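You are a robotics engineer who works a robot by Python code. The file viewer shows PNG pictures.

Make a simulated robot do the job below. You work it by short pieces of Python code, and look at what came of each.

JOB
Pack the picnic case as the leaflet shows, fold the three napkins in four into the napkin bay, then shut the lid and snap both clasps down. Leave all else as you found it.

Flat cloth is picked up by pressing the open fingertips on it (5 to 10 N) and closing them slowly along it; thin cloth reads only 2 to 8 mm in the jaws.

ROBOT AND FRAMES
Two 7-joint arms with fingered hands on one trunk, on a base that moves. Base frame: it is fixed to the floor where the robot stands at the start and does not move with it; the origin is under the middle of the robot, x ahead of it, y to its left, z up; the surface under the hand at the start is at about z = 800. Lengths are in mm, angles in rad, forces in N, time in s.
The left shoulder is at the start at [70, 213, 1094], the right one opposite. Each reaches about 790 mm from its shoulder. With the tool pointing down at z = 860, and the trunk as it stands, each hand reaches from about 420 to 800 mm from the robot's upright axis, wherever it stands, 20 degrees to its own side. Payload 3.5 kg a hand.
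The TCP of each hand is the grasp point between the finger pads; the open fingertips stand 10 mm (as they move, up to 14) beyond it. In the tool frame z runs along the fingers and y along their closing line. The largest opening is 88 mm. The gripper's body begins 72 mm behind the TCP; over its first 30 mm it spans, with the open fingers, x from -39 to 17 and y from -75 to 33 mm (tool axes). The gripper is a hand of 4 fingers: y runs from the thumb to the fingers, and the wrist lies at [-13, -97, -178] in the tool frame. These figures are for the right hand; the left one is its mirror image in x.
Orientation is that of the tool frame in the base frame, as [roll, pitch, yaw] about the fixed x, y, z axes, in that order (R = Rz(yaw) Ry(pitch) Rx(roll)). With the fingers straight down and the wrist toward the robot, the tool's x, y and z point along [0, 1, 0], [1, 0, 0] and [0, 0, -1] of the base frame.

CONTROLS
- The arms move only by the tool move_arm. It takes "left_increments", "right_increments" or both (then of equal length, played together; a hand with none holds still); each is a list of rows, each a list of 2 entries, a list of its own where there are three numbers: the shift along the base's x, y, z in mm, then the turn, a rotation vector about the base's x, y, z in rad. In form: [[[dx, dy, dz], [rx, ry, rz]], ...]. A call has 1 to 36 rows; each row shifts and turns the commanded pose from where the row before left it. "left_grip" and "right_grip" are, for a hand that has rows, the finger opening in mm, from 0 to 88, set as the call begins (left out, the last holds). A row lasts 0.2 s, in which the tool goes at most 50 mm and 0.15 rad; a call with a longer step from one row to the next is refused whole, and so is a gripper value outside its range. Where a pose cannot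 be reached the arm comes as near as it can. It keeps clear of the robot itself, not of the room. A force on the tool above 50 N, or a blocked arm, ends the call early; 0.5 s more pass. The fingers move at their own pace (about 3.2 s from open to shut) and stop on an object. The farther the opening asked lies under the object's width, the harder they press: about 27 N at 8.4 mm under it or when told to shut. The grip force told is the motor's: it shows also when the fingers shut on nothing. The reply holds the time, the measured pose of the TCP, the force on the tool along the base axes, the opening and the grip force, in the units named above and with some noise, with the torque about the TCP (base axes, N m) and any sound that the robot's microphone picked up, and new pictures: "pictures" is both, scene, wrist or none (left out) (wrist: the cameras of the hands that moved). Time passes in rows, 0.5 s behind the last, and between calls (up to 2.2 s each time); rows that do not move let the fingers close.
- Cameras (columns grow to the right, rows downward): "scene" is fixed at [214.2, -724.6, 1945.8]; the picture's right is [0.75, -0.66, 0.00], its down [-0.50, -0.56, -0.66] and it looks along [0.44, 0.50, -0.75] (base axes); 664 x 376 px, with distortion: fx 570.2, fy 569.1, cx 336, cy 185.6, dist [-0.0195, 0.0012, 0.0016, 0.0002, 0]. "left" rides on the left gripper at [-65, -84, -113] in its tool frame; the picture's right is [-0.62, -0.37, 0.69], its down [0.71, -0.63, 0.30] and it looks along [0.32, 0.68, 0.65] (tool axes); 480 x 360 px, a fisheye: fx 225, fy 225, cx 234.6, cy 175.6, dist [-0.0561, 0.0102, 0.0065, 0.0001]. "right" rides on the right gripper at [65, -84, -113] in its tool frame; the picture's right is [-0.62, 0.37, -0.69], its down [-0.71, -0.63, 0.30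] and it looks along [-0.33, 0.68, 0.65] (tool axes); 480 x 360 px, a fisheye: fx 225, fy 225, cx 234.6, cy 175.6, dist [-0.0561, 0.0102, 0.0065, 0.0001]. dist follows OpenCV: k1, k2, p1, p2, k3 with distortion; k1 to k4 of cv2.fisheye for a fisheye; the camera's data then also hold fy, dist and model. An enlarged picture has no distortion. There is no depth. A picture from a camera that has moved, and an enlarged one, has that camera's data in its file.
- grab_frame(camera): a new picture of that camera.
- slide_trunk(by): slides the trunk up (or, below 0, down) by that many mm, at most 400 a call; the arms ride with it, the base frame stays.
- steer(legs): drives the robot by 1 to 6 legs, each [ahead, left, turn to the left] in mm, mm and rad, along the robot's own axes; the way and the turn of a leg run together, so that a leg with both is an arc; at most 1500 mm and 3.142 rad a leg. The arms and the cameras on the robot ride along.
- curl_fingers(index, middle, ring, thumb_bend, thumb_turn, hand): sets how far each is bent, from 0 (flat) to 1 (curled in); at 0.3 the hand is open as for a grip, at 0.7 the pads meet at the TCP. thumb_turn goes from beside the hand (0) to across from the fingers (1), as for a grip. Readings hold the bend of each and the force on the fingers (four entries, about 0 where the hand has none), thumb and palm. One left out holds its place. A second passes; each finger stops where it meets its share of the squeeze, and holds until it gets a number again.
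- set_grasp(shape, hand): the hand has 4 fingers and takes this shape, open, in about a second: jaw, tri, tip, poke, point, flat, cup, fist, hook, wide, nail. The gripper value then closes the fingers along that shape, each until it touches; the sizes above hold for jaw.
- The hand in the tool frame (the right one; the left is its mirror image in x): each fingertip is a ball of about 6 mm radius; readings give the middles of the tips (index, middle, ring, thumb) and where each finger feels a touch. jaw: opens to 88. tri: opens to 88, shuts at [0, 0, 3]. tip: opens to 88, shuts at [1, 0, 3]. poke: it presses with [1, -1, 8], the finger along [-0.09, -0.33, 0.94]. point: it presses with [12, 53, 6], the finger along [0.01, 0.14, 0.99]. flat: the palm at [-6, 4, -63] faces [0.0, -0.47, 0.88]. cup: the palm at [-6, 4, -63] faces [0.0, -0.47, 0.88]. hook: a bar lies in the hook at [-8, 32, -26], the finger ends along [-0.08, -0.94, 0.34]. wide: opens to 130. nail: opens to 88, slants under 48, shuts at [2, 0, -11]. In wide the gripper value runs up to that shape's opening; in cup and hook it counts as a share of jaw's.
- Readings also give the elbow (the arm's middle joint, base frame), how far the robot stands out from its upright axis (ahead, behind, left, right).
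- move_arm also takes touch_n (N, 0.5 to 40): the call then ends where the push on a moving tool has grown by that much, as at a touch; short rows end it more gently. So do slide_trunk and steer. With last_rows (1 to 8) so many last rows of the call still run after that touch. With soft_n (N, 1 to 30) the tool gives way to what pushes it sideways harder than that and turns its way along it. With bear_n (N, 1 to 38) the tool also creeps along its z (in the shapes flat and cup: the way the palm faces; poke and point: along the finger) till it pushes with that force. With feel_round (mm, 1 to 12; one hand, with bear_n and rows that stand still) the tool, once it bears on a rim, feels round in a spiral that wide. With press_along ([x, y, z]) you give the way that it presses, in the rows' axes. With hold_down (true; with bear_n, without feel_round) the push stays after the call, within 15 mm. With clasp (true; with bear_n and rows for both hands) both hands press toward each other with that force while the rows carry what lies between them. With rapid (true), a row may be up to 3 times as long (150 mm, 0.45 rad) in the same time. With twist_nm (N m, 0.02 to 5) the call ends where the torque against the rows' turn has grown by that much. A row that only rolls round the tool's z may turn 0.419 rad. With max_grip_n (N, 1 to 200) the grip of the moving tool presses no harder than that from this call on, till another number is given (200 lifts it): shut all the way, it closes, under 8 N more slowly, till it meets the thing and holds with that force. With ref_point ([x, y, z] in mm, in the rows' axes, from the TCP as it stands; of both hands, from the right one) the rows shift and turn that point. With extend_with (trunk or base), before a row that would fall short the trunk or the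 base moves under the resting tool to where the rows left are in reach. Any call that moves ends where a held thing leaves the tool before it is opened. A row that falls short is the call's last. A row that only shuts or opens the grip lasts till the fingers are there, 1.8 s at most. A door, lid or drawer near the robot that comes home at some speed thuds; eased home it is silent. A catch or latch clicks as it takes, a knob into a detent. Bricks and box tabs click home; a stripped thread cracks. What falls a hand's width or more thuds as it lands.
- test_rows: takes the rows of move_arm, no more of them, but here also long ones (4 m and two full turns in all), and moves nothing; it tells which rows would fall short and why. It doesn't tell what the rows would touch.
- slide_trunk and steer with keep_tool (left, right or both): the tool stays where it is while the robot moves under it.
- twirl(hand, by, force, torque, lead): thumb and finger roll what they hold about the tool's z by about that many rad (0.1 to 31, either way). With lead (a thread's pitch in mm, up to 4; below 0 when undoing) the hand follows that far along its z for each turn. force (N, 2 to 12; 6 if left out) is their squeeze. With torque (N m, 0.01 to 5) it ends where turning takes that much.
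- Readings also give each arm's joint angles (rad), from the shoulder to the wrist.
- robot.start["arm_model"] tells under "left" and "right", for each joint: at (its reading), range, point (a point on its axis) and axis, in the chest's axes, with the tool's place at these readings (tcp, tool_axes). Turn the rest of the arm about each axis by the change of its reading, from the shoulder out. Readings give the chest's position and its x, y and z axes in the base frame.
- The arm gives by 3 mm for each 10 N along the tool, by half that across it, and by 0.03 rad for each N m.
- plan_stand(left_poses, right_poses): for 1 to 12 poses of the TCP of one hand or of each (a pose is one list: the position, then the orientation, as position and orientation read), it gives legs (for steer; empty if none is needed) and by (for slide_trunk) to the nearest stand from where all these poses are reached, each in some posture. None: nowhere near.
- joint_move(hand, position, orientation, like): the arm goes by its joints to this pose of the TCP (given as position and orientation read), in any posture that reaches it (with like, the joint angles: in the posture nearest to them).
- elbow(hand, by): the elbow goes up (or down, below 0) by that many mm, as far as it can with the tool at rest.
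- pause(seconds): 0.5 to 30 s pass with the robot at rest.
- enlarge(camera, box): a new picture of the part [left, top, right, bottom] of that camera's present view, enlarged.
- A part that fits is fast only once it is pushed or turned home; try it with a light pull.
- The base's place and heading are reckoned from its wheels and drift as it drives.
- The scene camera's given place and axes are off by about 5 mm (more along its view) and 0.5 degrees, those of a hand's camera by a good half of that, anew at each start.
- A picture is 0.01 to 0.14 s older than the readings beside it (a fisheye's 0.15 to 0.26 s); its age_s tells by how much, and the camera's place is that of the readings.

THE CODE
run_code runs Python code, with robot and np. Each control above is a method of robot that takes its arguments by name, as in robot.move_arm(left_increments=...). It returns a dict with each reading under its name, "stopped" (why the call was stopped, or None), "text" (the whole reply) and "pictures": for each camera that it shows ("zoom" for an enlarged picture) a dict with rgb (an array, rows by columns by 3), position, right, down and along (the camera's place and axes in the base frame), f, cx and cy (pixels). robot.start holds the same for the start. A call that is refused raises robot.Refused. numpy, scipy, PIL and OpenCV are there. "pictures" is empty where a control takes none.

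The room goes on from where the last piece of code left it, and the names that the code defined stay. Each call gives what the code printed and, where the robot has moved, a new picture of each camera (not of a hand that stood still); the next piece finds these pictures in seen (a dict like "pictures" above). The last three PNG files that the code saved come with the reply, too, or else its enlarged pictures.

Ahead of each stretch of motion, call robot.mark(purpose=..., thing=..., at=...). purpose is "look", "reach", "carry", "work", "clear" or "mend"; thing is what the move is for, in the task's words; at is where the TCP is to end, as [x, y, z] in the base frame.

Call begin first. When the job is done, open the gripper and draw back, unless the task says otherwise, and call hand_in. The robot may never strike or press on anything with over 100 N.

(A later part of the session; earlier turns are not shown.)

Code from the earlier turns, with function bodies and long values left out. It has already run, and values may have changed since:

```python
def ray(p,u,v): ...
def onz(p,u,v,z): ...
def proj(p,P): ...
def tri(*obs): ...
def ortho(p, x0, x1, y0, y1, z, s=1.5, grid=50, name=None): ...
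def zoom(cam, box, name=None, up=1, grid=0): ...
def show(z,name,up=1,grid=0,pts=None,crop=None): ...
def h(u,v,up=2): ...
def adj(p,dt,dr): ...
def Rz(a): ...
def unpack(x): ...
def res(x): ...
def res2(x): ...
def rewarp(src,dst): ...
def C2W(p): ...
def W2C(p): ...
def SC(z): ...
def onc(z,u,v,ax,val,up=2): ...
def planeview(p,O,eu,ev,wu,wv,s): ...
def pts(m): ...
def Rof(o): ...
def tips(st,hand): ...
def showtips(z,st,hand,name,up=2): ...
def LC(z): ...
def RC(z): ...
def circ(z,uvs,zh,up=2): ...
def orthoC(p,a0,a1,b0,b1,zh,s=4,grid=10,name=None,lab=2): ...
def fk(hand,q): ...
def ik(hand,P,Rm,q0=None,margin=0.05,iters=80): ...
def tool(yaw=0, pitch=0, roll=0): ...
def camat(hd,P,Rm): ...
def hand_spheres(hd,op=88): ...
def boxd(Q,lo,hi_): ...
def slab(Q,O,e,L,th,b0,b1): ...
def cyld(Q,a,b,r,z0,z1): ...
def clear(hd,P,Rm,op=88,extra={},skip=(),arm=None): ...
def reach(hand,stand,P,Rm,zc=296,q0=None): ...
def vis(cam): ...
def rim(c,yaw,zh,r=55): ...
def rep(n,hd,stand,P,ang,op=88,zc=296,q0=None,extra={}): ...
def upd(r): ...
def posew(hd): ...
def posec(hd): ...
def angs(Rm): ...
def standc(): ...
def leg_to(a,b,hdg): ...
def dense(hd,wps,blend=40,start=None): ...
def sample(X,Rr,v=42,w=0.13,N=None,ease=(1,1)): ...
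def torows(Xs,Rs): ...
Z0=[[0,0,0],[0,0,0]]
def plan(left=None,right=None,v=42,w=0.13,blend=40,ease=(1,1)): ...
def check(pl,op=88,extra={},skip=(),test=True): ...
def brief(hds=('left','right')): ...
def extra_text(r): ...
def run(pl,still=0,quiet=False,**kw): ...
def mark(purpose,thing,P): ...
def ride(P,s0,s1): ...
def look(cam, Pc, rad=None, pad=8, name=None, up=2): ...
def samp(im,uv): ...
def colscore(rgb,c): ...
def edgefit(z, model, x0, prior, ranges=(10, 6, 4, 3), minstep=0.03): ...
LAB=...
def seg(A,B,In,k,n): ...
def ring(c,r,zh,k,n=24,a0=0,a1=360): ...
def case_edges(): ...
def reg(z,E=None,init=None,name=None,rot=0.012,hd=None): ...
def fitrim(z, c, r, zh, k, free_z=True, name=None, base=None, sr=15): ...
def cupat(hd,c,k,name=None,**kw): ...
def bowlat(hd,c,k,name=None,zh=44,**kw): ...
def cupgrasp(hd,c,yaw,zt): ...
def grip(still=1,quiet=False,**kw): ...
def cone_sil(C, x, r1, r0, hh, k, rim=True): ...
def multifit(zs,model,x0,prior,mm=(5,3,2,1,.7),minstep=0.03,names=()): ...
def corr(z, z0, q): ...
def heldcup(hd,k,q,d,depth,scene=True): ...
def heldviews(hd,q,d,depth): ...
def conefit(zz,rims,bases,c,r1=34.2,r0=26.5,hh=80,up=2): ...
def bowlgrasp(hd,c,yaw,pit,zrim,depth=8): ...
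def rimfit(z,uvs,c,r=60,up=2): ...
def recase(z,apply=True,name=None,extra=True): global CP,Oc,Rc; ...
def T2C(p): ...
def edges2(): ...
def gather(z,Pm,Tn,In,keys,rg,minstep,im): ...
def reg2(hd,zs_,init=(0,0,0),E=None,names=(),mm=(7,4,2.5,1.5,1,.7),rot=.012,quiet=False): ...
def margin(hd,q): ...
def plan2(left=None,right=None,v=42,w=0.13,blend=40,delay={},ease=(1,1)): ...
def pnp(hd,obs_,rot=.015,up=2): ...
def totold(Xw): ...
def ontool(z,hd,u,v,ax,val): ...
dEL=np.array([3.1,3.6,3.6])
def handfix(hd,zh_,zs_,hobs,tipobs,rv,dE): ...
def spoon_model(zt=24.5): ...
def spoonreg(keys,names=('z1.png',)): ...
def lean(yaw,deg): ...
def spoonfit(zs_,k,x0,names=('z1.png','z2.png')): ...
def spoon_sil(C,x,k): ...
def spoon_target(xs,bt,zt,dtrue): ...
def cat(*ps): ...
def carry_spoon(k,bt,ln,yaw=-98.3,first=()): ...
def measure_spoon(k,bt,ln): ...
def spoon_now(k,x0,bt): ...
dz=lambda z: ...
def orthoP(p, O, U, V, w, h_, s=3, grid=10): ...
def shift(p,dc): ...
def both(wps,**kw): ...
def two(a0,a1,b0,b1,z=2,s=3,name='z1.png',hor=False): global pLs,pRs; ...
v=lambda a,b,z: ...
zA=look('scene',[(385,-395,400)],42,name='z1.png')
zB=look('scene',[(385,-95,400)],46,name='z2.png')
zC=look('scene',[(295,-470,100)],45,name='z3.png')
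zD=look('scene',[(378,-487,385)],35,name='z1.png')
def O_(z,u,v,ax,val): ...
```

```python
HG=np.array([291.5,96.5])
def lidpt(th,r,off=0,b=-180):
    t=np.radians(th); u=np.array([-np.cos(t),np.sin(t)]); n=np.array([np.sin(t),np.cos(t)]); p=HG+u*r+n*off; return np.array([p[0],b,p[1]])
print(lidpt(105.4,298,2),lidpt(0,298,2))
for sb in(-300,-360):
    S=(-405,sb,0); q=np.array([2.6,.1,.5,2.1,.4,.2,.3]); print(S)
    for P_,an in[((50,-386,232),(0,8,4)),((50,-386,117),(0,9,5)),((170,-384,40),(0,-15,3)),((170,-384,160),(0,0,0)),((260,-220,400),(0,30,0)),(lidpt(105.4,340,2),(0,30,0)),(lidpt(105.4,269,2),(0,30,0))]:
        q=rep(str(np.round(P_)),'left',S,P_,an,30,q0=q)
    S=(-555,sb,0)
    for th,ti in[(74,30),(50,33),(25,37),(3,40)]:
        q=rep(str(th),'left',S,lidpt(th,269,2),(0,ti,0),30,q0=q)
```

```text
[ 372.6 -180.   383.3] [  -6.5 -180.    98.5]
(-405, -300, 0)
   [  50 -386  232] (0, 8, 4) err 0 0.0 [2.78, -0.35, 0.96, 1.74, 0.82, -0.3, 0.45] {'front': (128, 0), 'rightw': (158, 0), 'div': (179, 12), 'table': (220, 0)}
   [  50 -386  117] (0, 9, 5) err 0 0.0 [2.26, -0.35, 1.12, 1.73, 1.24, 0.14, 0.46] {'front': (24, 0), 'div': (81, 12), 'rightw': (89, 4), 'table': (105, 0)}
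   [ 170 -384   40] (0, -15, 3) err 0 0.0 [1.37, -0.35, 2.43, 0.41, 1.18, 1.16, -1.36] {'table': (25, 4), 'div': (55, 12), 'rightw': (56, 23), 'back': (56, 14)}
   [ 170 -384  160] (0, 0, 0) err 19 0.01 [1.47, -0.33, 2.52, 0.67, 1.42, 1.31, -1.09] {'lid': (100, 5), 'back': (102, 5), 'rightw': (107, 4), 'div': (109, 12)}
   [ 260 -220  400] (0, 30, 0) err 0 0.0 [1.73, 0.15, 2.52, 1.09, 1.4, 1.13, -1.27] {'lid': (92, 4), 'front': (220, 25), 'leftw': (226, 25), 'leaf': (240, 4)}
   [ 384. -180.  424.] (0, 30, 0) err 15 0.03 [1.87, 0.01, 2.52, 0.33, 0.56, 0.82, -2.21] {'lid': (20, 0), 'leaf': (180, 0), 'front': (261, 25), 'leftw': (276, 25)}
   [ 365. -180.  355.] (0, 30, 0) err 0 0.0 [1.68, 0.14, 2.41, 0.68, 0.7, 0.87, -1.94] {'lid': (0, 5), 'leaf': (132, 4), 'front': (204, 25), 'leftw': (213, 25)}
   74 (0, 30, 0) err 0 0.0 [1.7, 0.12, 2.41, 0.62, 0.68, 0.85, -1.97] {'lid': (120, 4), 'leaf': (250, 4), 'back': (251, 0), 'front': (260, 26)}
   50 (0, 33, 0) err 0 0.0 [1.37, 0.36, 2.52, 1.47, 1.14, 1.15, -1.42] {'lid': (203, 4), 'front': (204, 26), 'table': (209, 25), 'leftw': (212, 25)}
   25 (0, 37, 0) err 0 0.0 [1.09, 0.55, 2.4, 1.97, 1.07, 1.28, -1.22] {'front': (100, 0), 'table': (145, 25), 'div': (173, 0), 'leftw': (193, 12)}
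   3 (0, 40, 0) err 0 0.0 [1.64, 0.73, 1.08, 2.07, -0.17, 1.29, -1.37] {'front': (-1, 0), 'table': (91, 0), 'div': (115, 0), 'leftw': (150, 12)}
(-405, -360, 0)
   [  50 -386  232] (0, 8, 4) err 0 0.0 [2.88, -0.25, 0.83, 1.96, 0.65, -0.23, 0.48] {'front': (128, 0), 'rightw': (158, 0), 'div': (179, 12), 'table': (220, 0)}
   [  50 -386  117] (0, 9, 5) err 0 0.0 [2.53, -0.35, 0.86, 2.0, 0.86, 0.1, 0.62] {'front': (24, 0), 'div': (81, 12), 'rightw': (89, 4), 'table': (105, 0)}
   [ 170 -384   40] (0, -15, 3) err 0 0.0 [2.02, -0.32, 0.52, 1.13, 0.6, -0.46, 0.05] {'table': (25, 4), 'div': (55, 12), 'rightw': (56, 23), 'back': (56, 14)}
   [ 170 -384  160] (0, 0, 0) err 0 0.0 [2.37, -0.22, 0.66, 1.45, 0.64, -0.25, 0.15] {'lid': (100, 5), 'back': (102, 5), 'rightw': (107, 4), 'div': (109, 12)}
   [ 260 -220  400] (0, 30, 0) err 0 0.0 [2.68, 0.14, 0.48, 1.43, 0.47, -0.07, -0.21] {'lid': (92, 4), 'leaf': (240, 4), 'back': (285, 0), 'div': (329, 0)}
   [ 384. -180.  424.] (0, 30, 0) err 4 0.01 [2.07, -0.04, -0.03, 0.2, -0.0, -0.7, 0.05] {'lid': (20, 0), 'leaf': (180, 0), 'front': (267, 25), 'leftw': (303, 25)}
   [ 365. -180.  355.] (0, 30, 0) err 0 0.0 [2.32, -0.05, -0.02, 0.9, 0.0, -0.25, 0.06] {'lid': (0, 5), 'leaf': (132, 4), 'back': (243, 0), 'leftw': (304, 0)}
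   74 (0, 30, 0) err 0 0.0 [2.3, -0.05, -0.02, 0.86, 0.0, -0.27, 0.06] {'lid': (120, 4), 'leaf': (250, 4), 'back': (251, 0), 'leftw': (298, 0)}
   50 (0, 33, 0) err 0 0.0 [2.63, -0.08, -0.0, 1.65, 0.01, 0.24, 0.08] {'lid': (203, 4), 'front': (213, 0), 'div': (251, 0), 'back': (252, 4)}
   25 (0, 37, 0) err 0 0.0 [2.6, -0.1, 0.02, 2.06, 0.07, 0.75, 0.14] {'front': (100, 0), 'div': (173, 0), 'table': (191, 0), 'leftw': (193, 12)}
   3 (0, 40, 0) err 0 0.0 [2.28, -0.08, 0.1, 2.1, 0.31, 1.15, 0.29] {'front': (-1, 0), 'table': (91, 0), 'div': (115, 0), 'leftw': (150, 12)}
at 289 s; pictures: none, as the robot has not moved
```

```python
S4=np.array([-405,-400,0.]); s0=standc()
Pb=ride((52,-386,238),S4,s0); print(Pb)
P,Rm=posec('left')
mark('work','blue napkin',P+[0,0,135])
r=run(plan(left=[(P+[0,0,135],Rm)],v=22))
P,Rm=posec('left')
zr=look('right',[P+[0,0,-55]],95,name='z1.png'); zl=look('left',[P+[0,0,-55]],95,name='z2.png')
pl=plan(left=[(Pb,(s0[2],8,4))],v=30,w=.13); check(pl,3)
```

```text
[  -13.  -1085.9   238. ]
>> left joints allow a turn about the tool's z of: [0.524, -1.571]
left P [   82.  -1132.2   137.9] ang [-90.2   0.1  -0.2] w 0.0 gf 18.1 F [-0.2  0.1 -0.5] ff [0.0, 0.1, 0.0, 0.1, 0.1, 0.0] q [2.14, 0.02, 0.46, 1.22, -0.34, -0.79, -1.09]
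t 290.5 stopped None stand [ -470.  -1097.9    -0.3] chest z 1096.9
left rows 14 ikerr 0 [2.92, -0.17, 0.76, 2.06, 0.6, -0.18, 0.44] {'table': (133, 0, 1), 'front': (494, 26, 1), 'rightw': (495, 26, 1), 'lid': (551, 28, 1)}
every row is in reach
left fingertips at the last pose, as now bent (base frame): [[427.0, -931.0, 1033.0], [430.0, -916.0, 1033.0], [430.0, -902.0, 1038.0], [417.0, -923.0, 1032.0]]
at 292 s; pictures: scene, left, z1.png, z2.png
```

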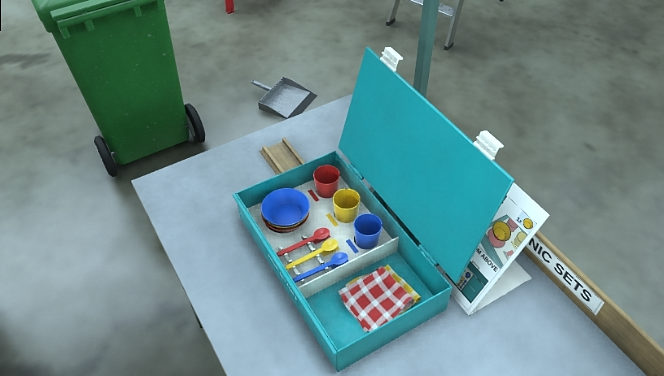

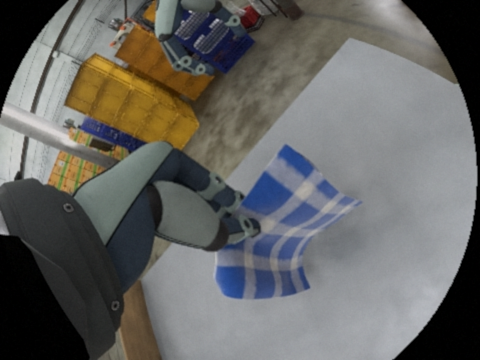

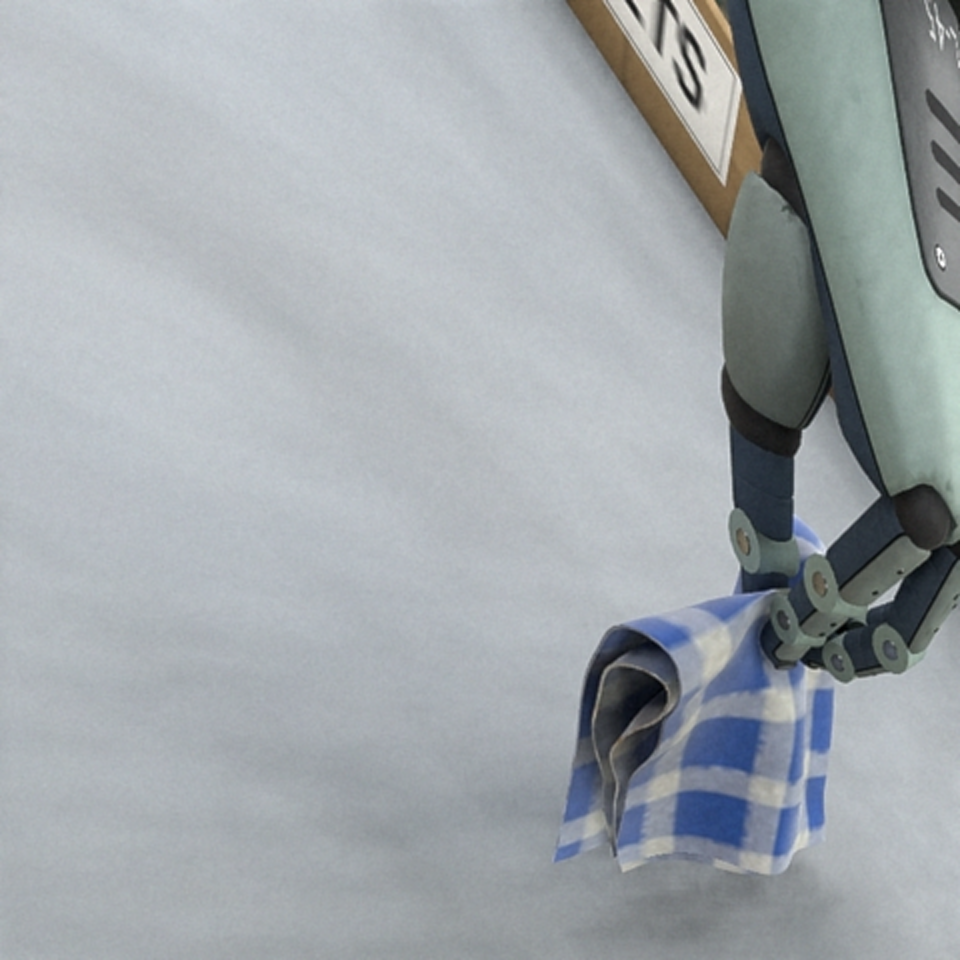

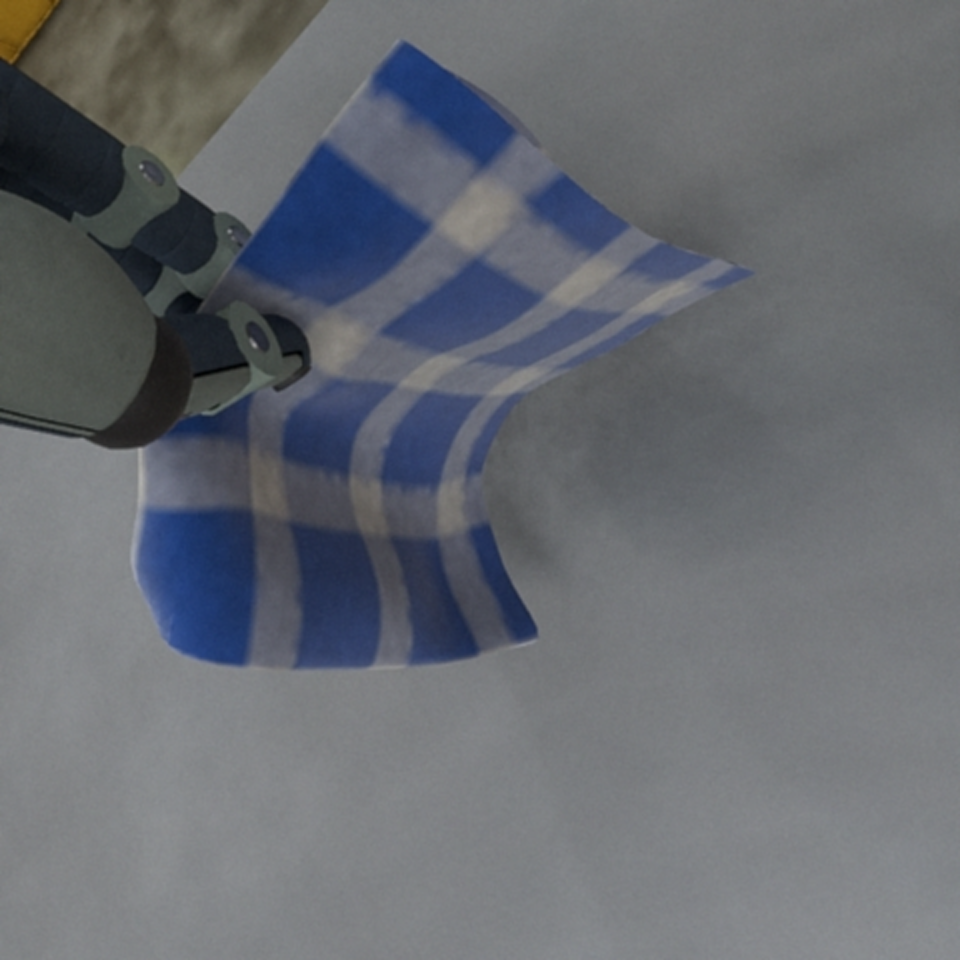

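```python
mark('carry','blue napkin',(52,-386,238))
r=run(pl,quiet=True)
r=upd(robot.steer(legs=[leg_to(*S4)])); extra_text(r); brief()
P,Rm=posec('left')
zs=look('scene',[P+[15,-5,-80]],130,name='z1.png'); zl=look('left',[P+[0,0,-55]],110,name='z2.png')
z0=look('left',[(110,-170,27),(195,-200,27),(195,-266,27),(110,-278,27),(20,-270,27),(20,-100,27),(200,-30,27)],pad=3,name='z3.png')
for k,a0,a1,b0,b1 in LAB: print(k,[(a,b,(proj(z0,C2W([(a,b,27)]))[0]*2+.5).round().tolist()) for a in(a0,a1) for b in(b0,b1)])
```

```text
>> left joints allow a turn about the tool's z of: [3.491, -0.524]
left P [  53.5 -383.1  237.9] ang [0.1 8.  4.2] w 0.0 gf 17.6 F [-0.5  0.  -0.6] ff [0.1, 0.0, 0.0, 0.0, 0.0, 0.0] q [2.83, -0.06, 0.87, 2.07, 0.79, -0.14, 0.38]
right P [  62.  -603.   164.9] ang [ 0.1 -0.1  0.1] w 49.2 gf 0.2 F [-0.4  0.  -0.2] ff [0.0, 0.0, 0.0, 0.0, 0.2, 0.0] q [2.59, 0.69, 0.71, 2.25, 0.91, 0.13, -0.18]
t 299.4 stopped None stand [-403.8 -401.7   -0.1] chest z 1096.4
r [(182.5, -75.6, [211.0, 347.0]), (182.5, -31.3, [154.0, 404.0]), (193.5, -75.6, [206.0, 321.0]), (193.5, -31.3, [150.0, 378.0])]
y [(182.5, -171, [348.0, 210.0]), (182.5, -126.8, [282.0, 276.0]), (193.5, -171, [340.0, 184.0]), (193.5, -126.8, [275.0, 250.0])]
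b [(182.5, -266.3, [509.0, 49.0]), (182.5, -222, [431.0, 127.0]), (193.5, -266.3, [496.0, 25.0]), (193.5, -222, [420.0, 102.0])]
r [(113.5, -193.2, [451.0, 362.0]), (113.5, -171.2, [410.0, 397.0]), (158.3, -193.2, [405.0, 235.0]), (158.3, -171.2, [368.0, 270.0])]
y [(113.5, -235.3, [534.0, 289.0]), (113.5, -213.2, [489.0, 328.0]), (158.3, -235.3, [479.0, 164.0]), (158.3, -213.2, [439.0, 202.0])]
b [(113.5, -277.3, [624.0, 210.0]), (113.5, -255.3, [576.0, 252.0]), (158.3, -277.3, [560.0, 87.0]), (158.3, -255.3, [517.0, 128.0])]
at 301 s; pictures: scene, right, left, z1.png, z2.png, z3.png
```

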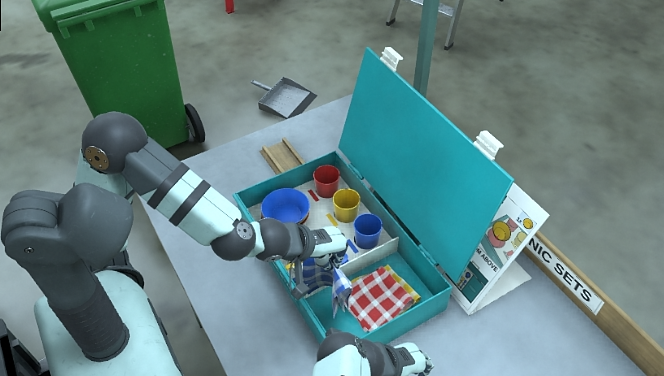

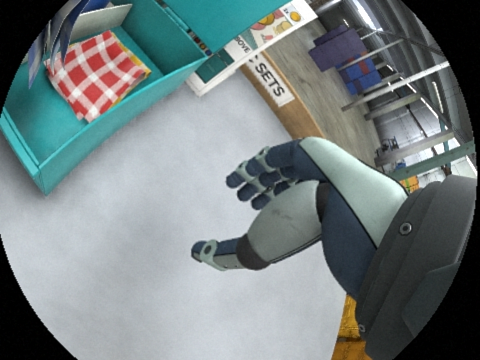

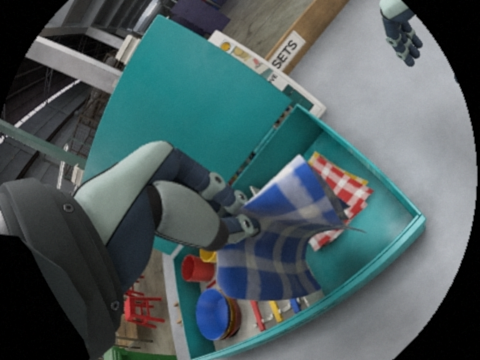

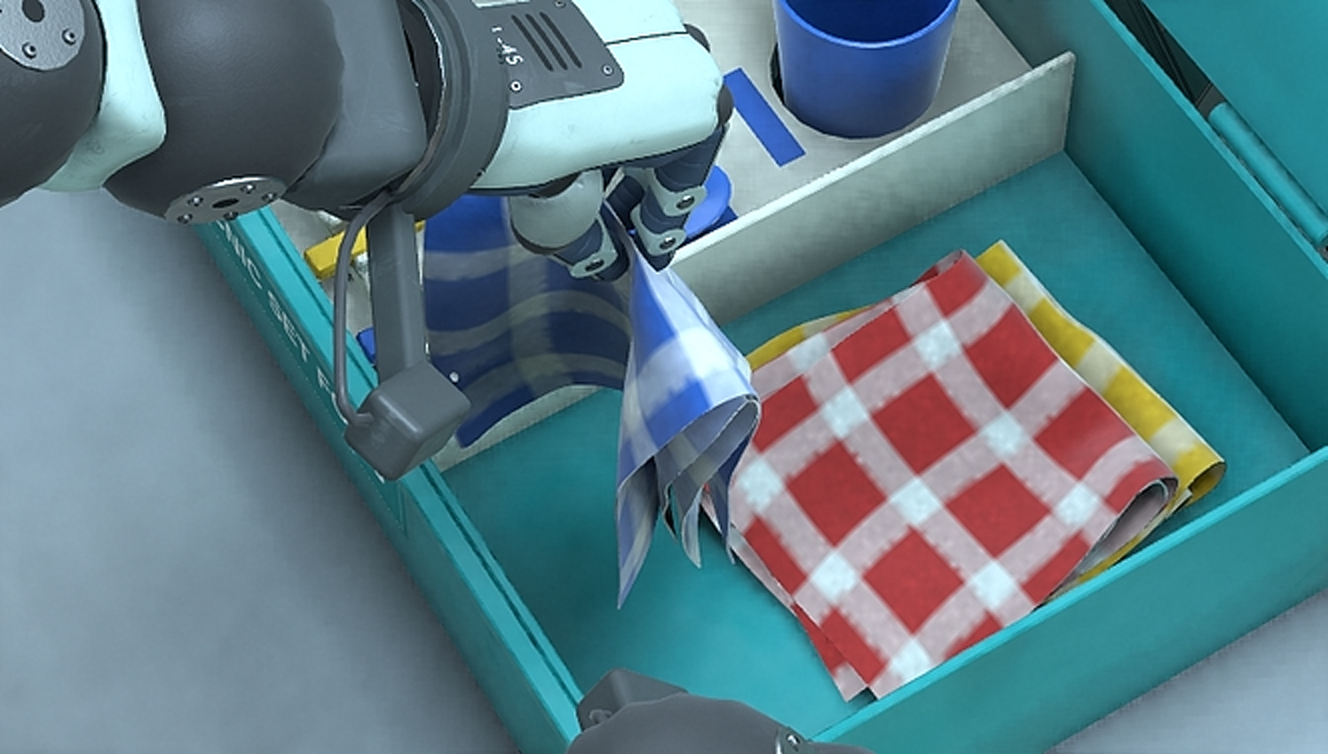

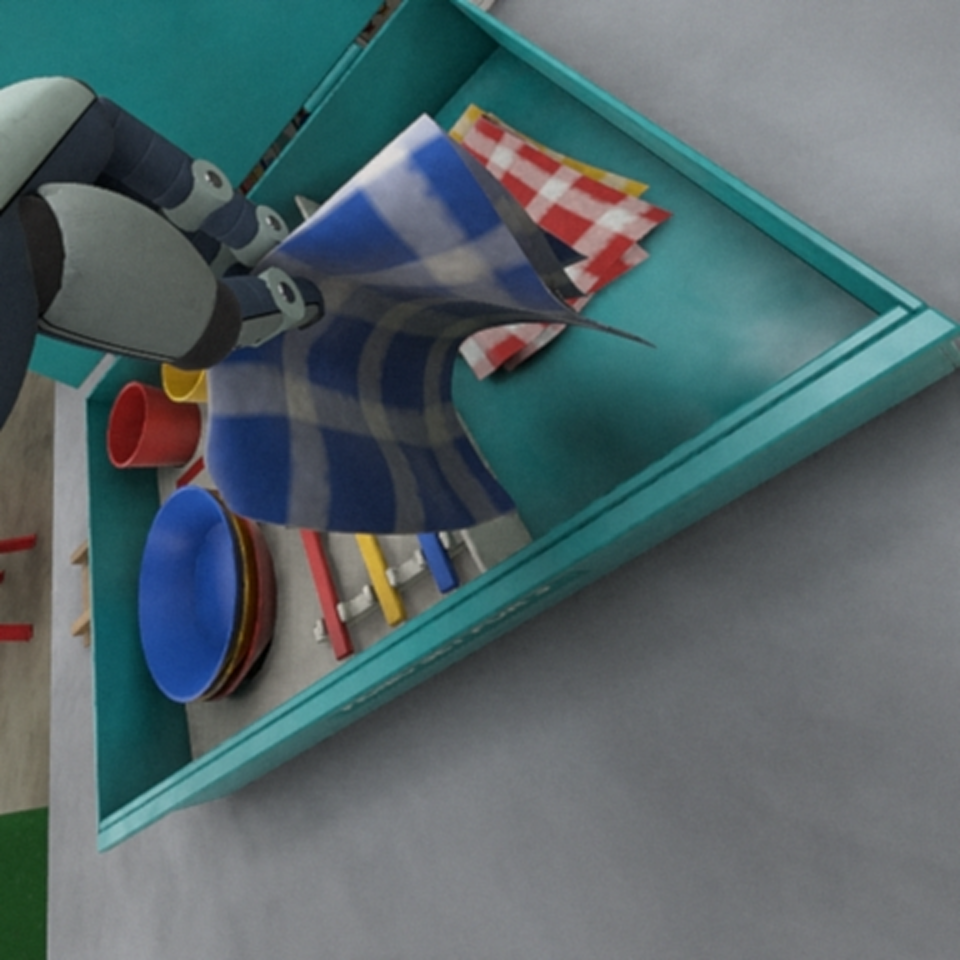

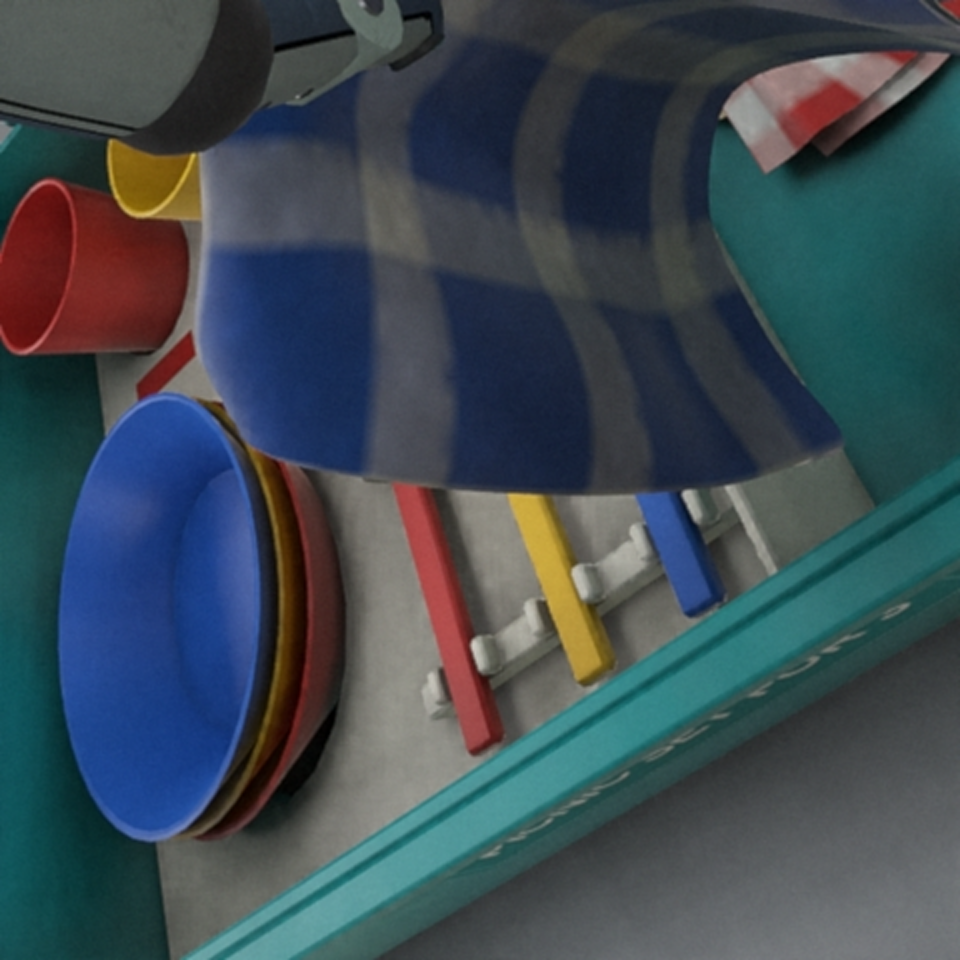

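```python
obs=[(z0,(193.5,-75.6,27),(192,332)),(z0,(193.5,-31.3,27),(137,387)),(zl,(283.6,-484,3),(499,46)),(zl,(283.6,-3,95),(89,399)),(zl,(283.6,-299,60),(298,196)),(z0,(18.7,-182.8,42),(486,742)),(zl,(3,-484,95),(912,306)),(zl,(-8,0,95),(103,835))]
q,dL=pnp('left',obs)
zlq=corr(zl,None,q); T=P+dL+Rm@dEL; print('true TCP',T)
for nm,us,ul in[('outer near corner',(620,609),(656,346)),('crease1 near end',(463,446),(516,509)),('far1',(735,565),(586,259)),('inner',(699,567),(585,295)),('ridge open end',(752,396),(427,116)),('red crease end',(1170,480),(484,115))]:
    X,e=tri((zs,*h(*us)),(zlq,*h(*ul))); print(nm,W2C(X),W2C(X)-T,e)
```

```text
left true-told [ -6.3 -10.4   5.9] rot [-0.7, -0.41, -0.1] res [1.1 0.8 1.4 1.  0.5 0.3 2.8 5.8]
true TCP [  51.2 -390.1  241. ]
outer near corner [  22.  -431.3  119.5] [ -29.2  -41.2 -121.5] [1.1, 1.1]
crease1 near end [  17.2 -340.1   85.3] [ -34.    50.  -155.7] [0.3, 0.3]
far1 [  59.4 -435.2  118. ] [   8.2  -45.1 -123. ] [1.3, 1.3]
inner [  54.1 -424.1  106.2] [   2.9  -34.  -134.7] [2.1, 2.1]
ridge open end [  54.  -449.3  235.3] [  2.8 -59.2  -5.6] [1.2, 1.2]
red crease end [ 224.5 -441.1   30. ] [ 173.3  -51.  -211. ] [0.0, 0.0]
at 301 s; pictures: none, as the robot has not moved
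```

```python
pl=plan(left=[((54,-381,138),(0,9,4))],v=26)
mark('carry','blue napkin',(180,-380,47))
r=run(pl,quiet=True)
P,Rm=posec('left')
zs=look('scene',[P+[15,-5,-70]],110,name='z1.png'); zl=look('left',[P+[0,0,-55]],110,name='z2.png'); brief(['left'])
```

```text
>> left joints allow a turn about the tool's z of: [3.316, -0.175]
left P [  53.6 -381.2  137.6] ang [0.1 8.8 3.9] w 0.0 gf 17.1 F [-0.4  0.  -0.6] ff [0.1, 0.0, 0.0, 0.0, 0.0, 0.0] q [2.58, -0.18, 0.83, 2.15, 0.84, 0.18, 0.56]
t 302.3 stopped None stand [-403.7 -401.5   -0.1] chest z 1096.9
at 303 s; pictures: scene, left, z1.png, z2.png
```

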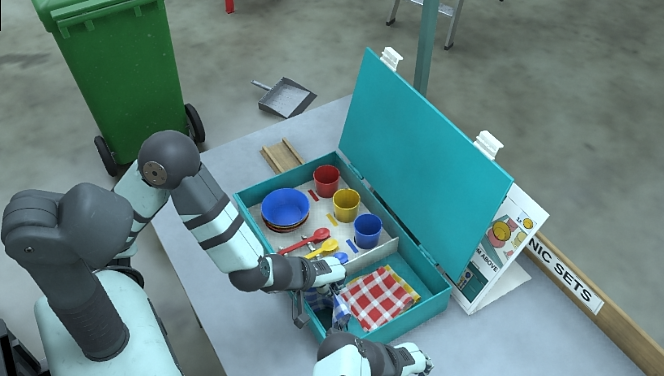

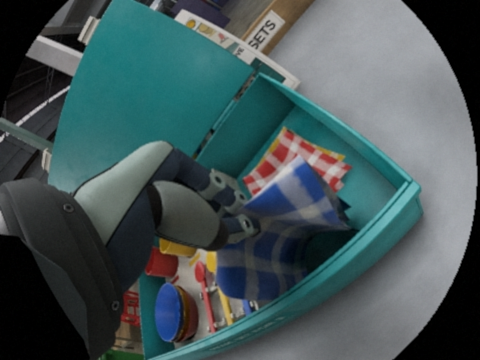

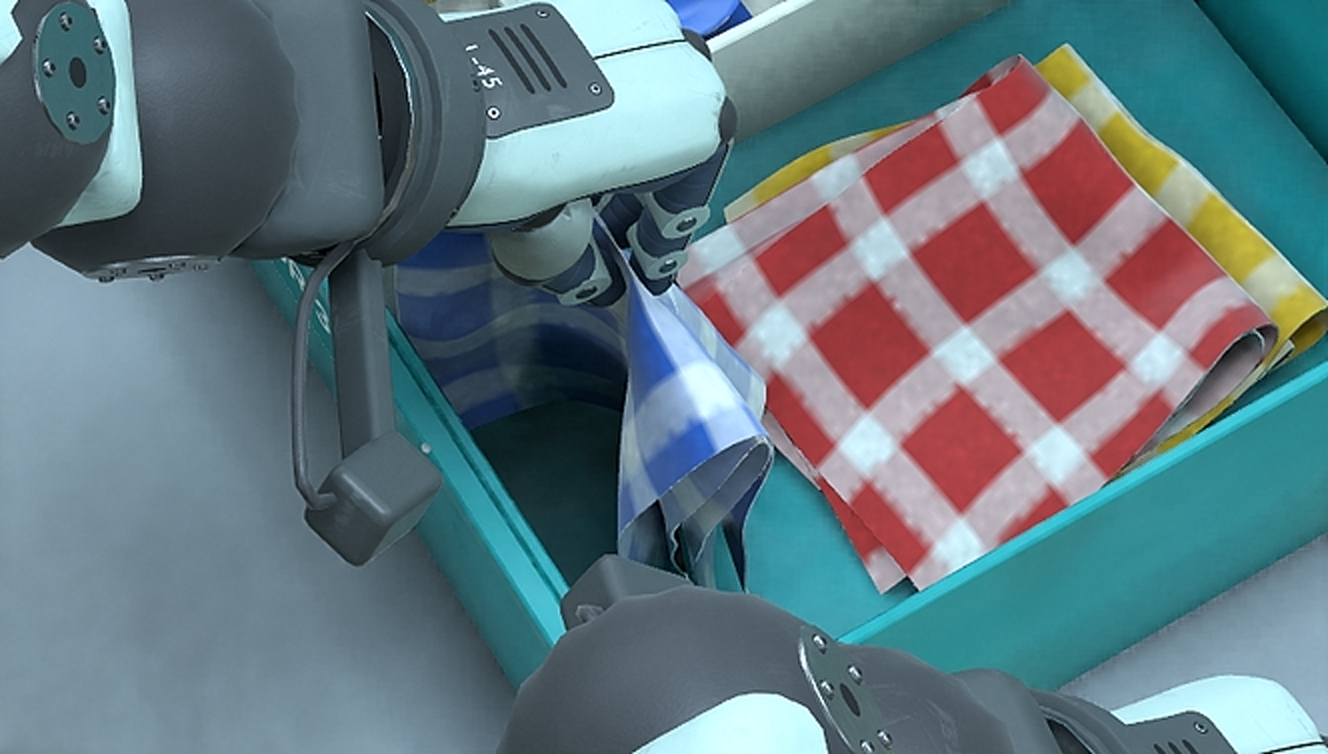

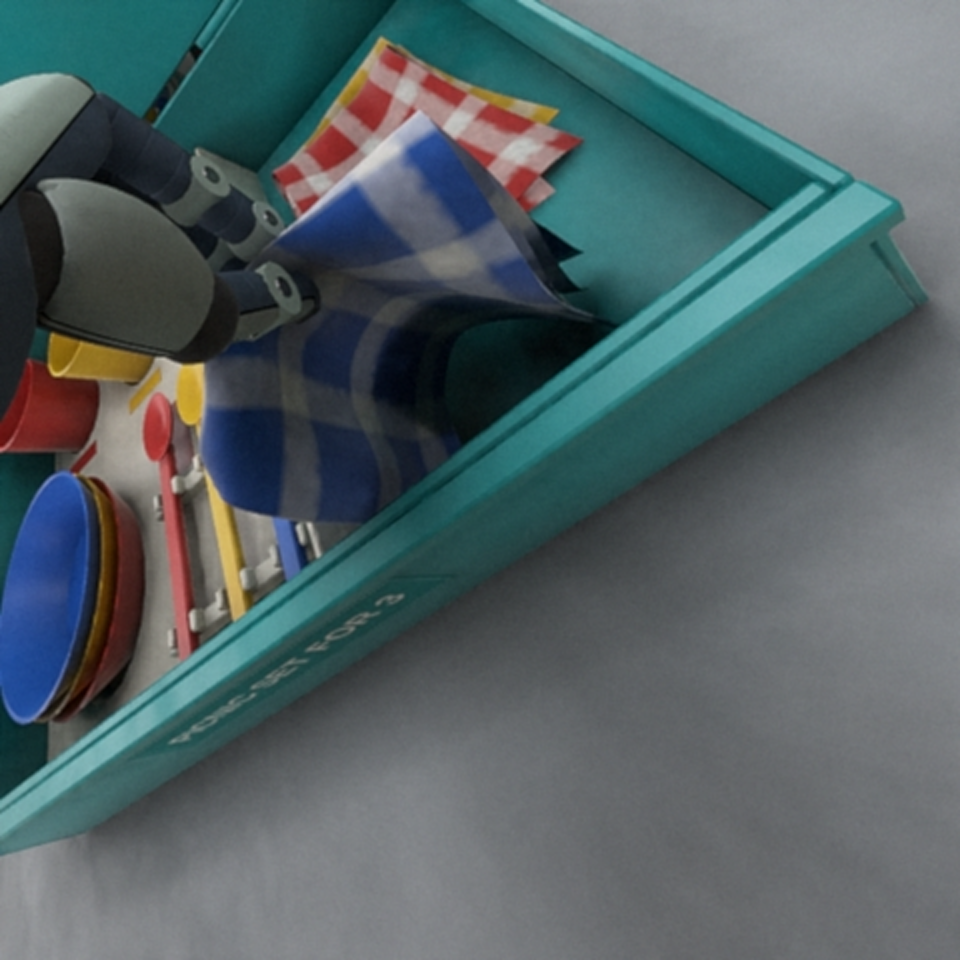

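```python
pl=plan(left=[((55,-381,115),(0,9,4),8),((103,-380,104),(0,8,4),22),((144,-380,83),(0,3,3),22),((172,-380,62),(0,-6,2),14),((188,-380,45),(0,-16,2))],v=15,w=.1)
check(pl,3,test=False)
r=run(pl)
zs=look('scene',[(150,-391,30)],130,name='z1.png'); zl=look('left',[(150,-391,20)],100,name='z2.png')
pL=robot.grab_frame(camera='left')['pictures']['left']
orthoC(shift(pL,dL),20,290,-490,-290,22,3,10,'z3.png',lab=5);
```

```text
left rows 14 ikerr 0 [2.02, -0.2, 0.51, 1.15, 0.58, -0.45, -0.05] {'table': (34, 4, 14), 'back': (41, 14, 14), 'front': (42, 1, 2), 'div': (51, 12, 11)}
>> left joints allow a turn about the tool's z of: [1.396, -0.349]
left P [ 188.2 -379.7   46. ] ang [ -0.3 -15.7   1.9] w 0.0 gf 18.2 F [-0.2  0.3  0.2] ff [0.0, 0.1, 0.0, 0.1, 0.0, 0.0] q [2.05, -0.19, 0.51, 1.2, 0.56, -0.42, -0.03]
t 306.1 stopped None stand [-403.7 -401.5   -0.1] chest z 1097.1
at 306 s; pictures: scene, left, z1.png, z2.png, z3.png
```

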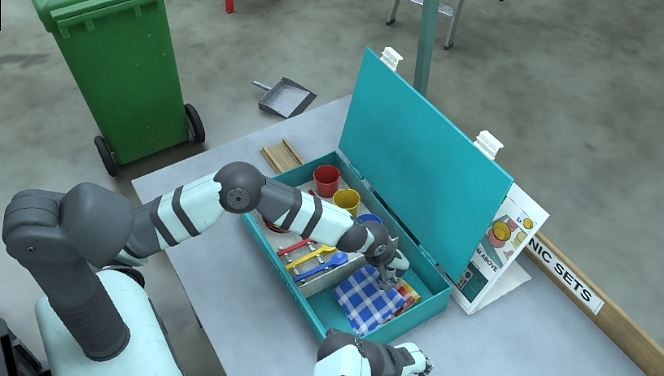

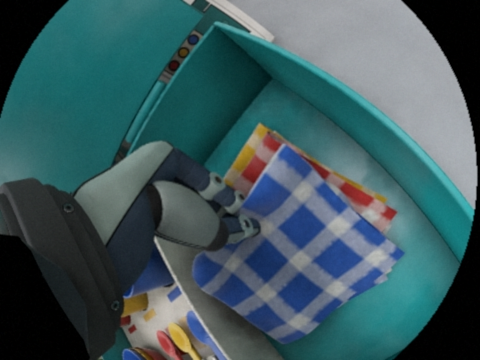

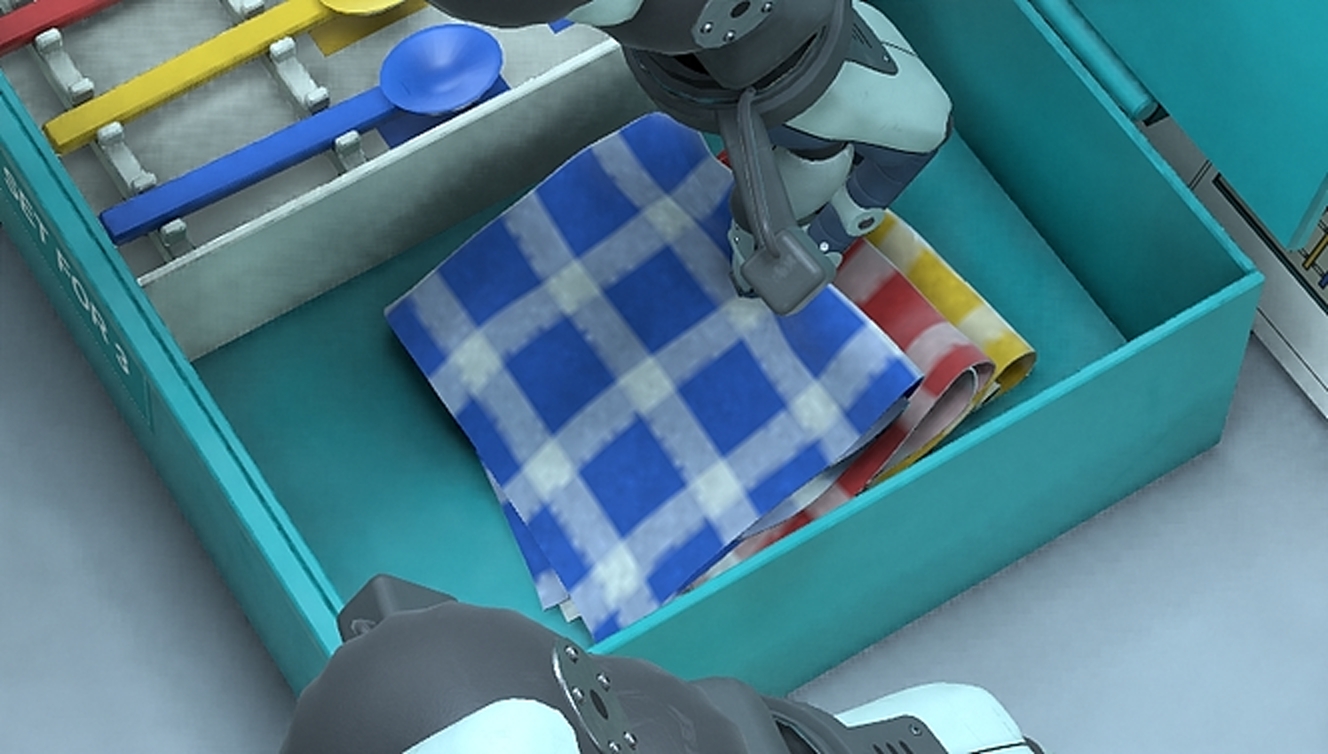

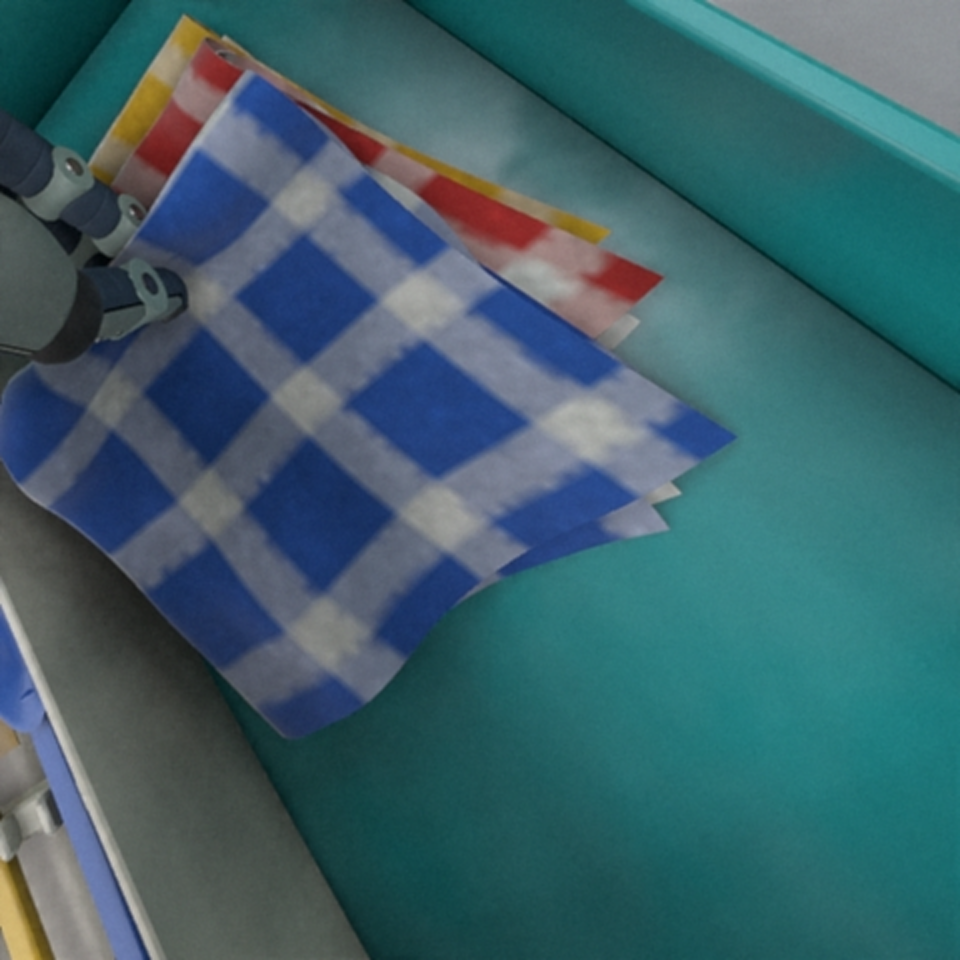

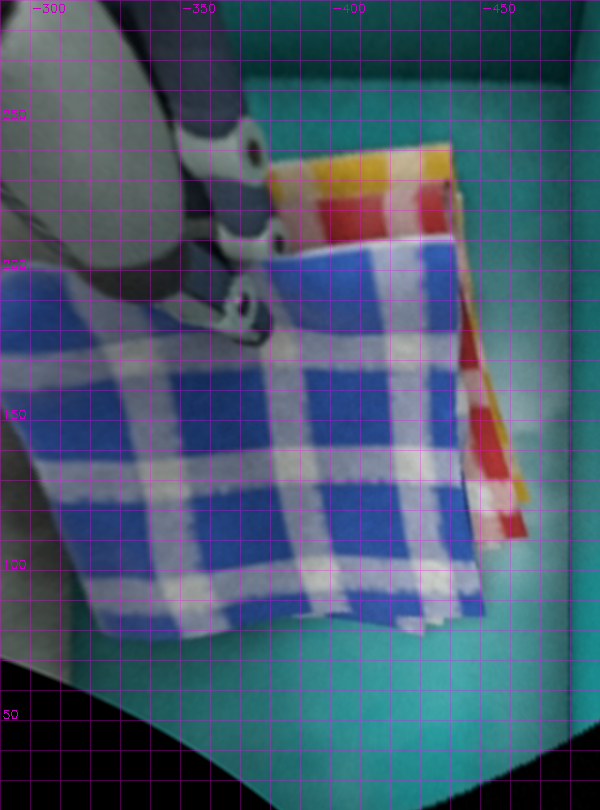

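```python
P,Rm=posec('left')
mark('clear','blue napkin',P+[6,0,60])
r=upd(robot.move_arm(left_increments=[Z0,Z0,v(2,0,0),v(2,0,1),v(2,0,2),v(0,0,5),v(0,0,14),v(0,0,20),v(0,0,18)],left_grip=28)); extra_text(r); brief(['left'])
zs=look('scene',[(150,-391,30)],120,name='z1.png'); zl=look('left',[(150,-391,20)],100,name='z2.png')
zr=look('right',[(150,-391,30)],110,name='z3.png')
```

```text
>> left joints allow a turn about the tool's z of: [1.396, -0.349]
left P [ 194.9 -380.   105.9] ang [ -0.2 -15.6   1.9] w 26.9 gf 0.0 F [-0.3  0.3 -0.1] ff [0.0, 0.0, 0.0, 0.0, 0.0, 0.0] q [2.16, -0.19, 0.52, 1.18, 0.59, -0.55, -0.05]
t 309.1 stopped None stand [-403.7 -401.5   -0.1] chest z 1097.1
at 309 s; pictures: scene, left, z1.png, z2.png, z3.png
```

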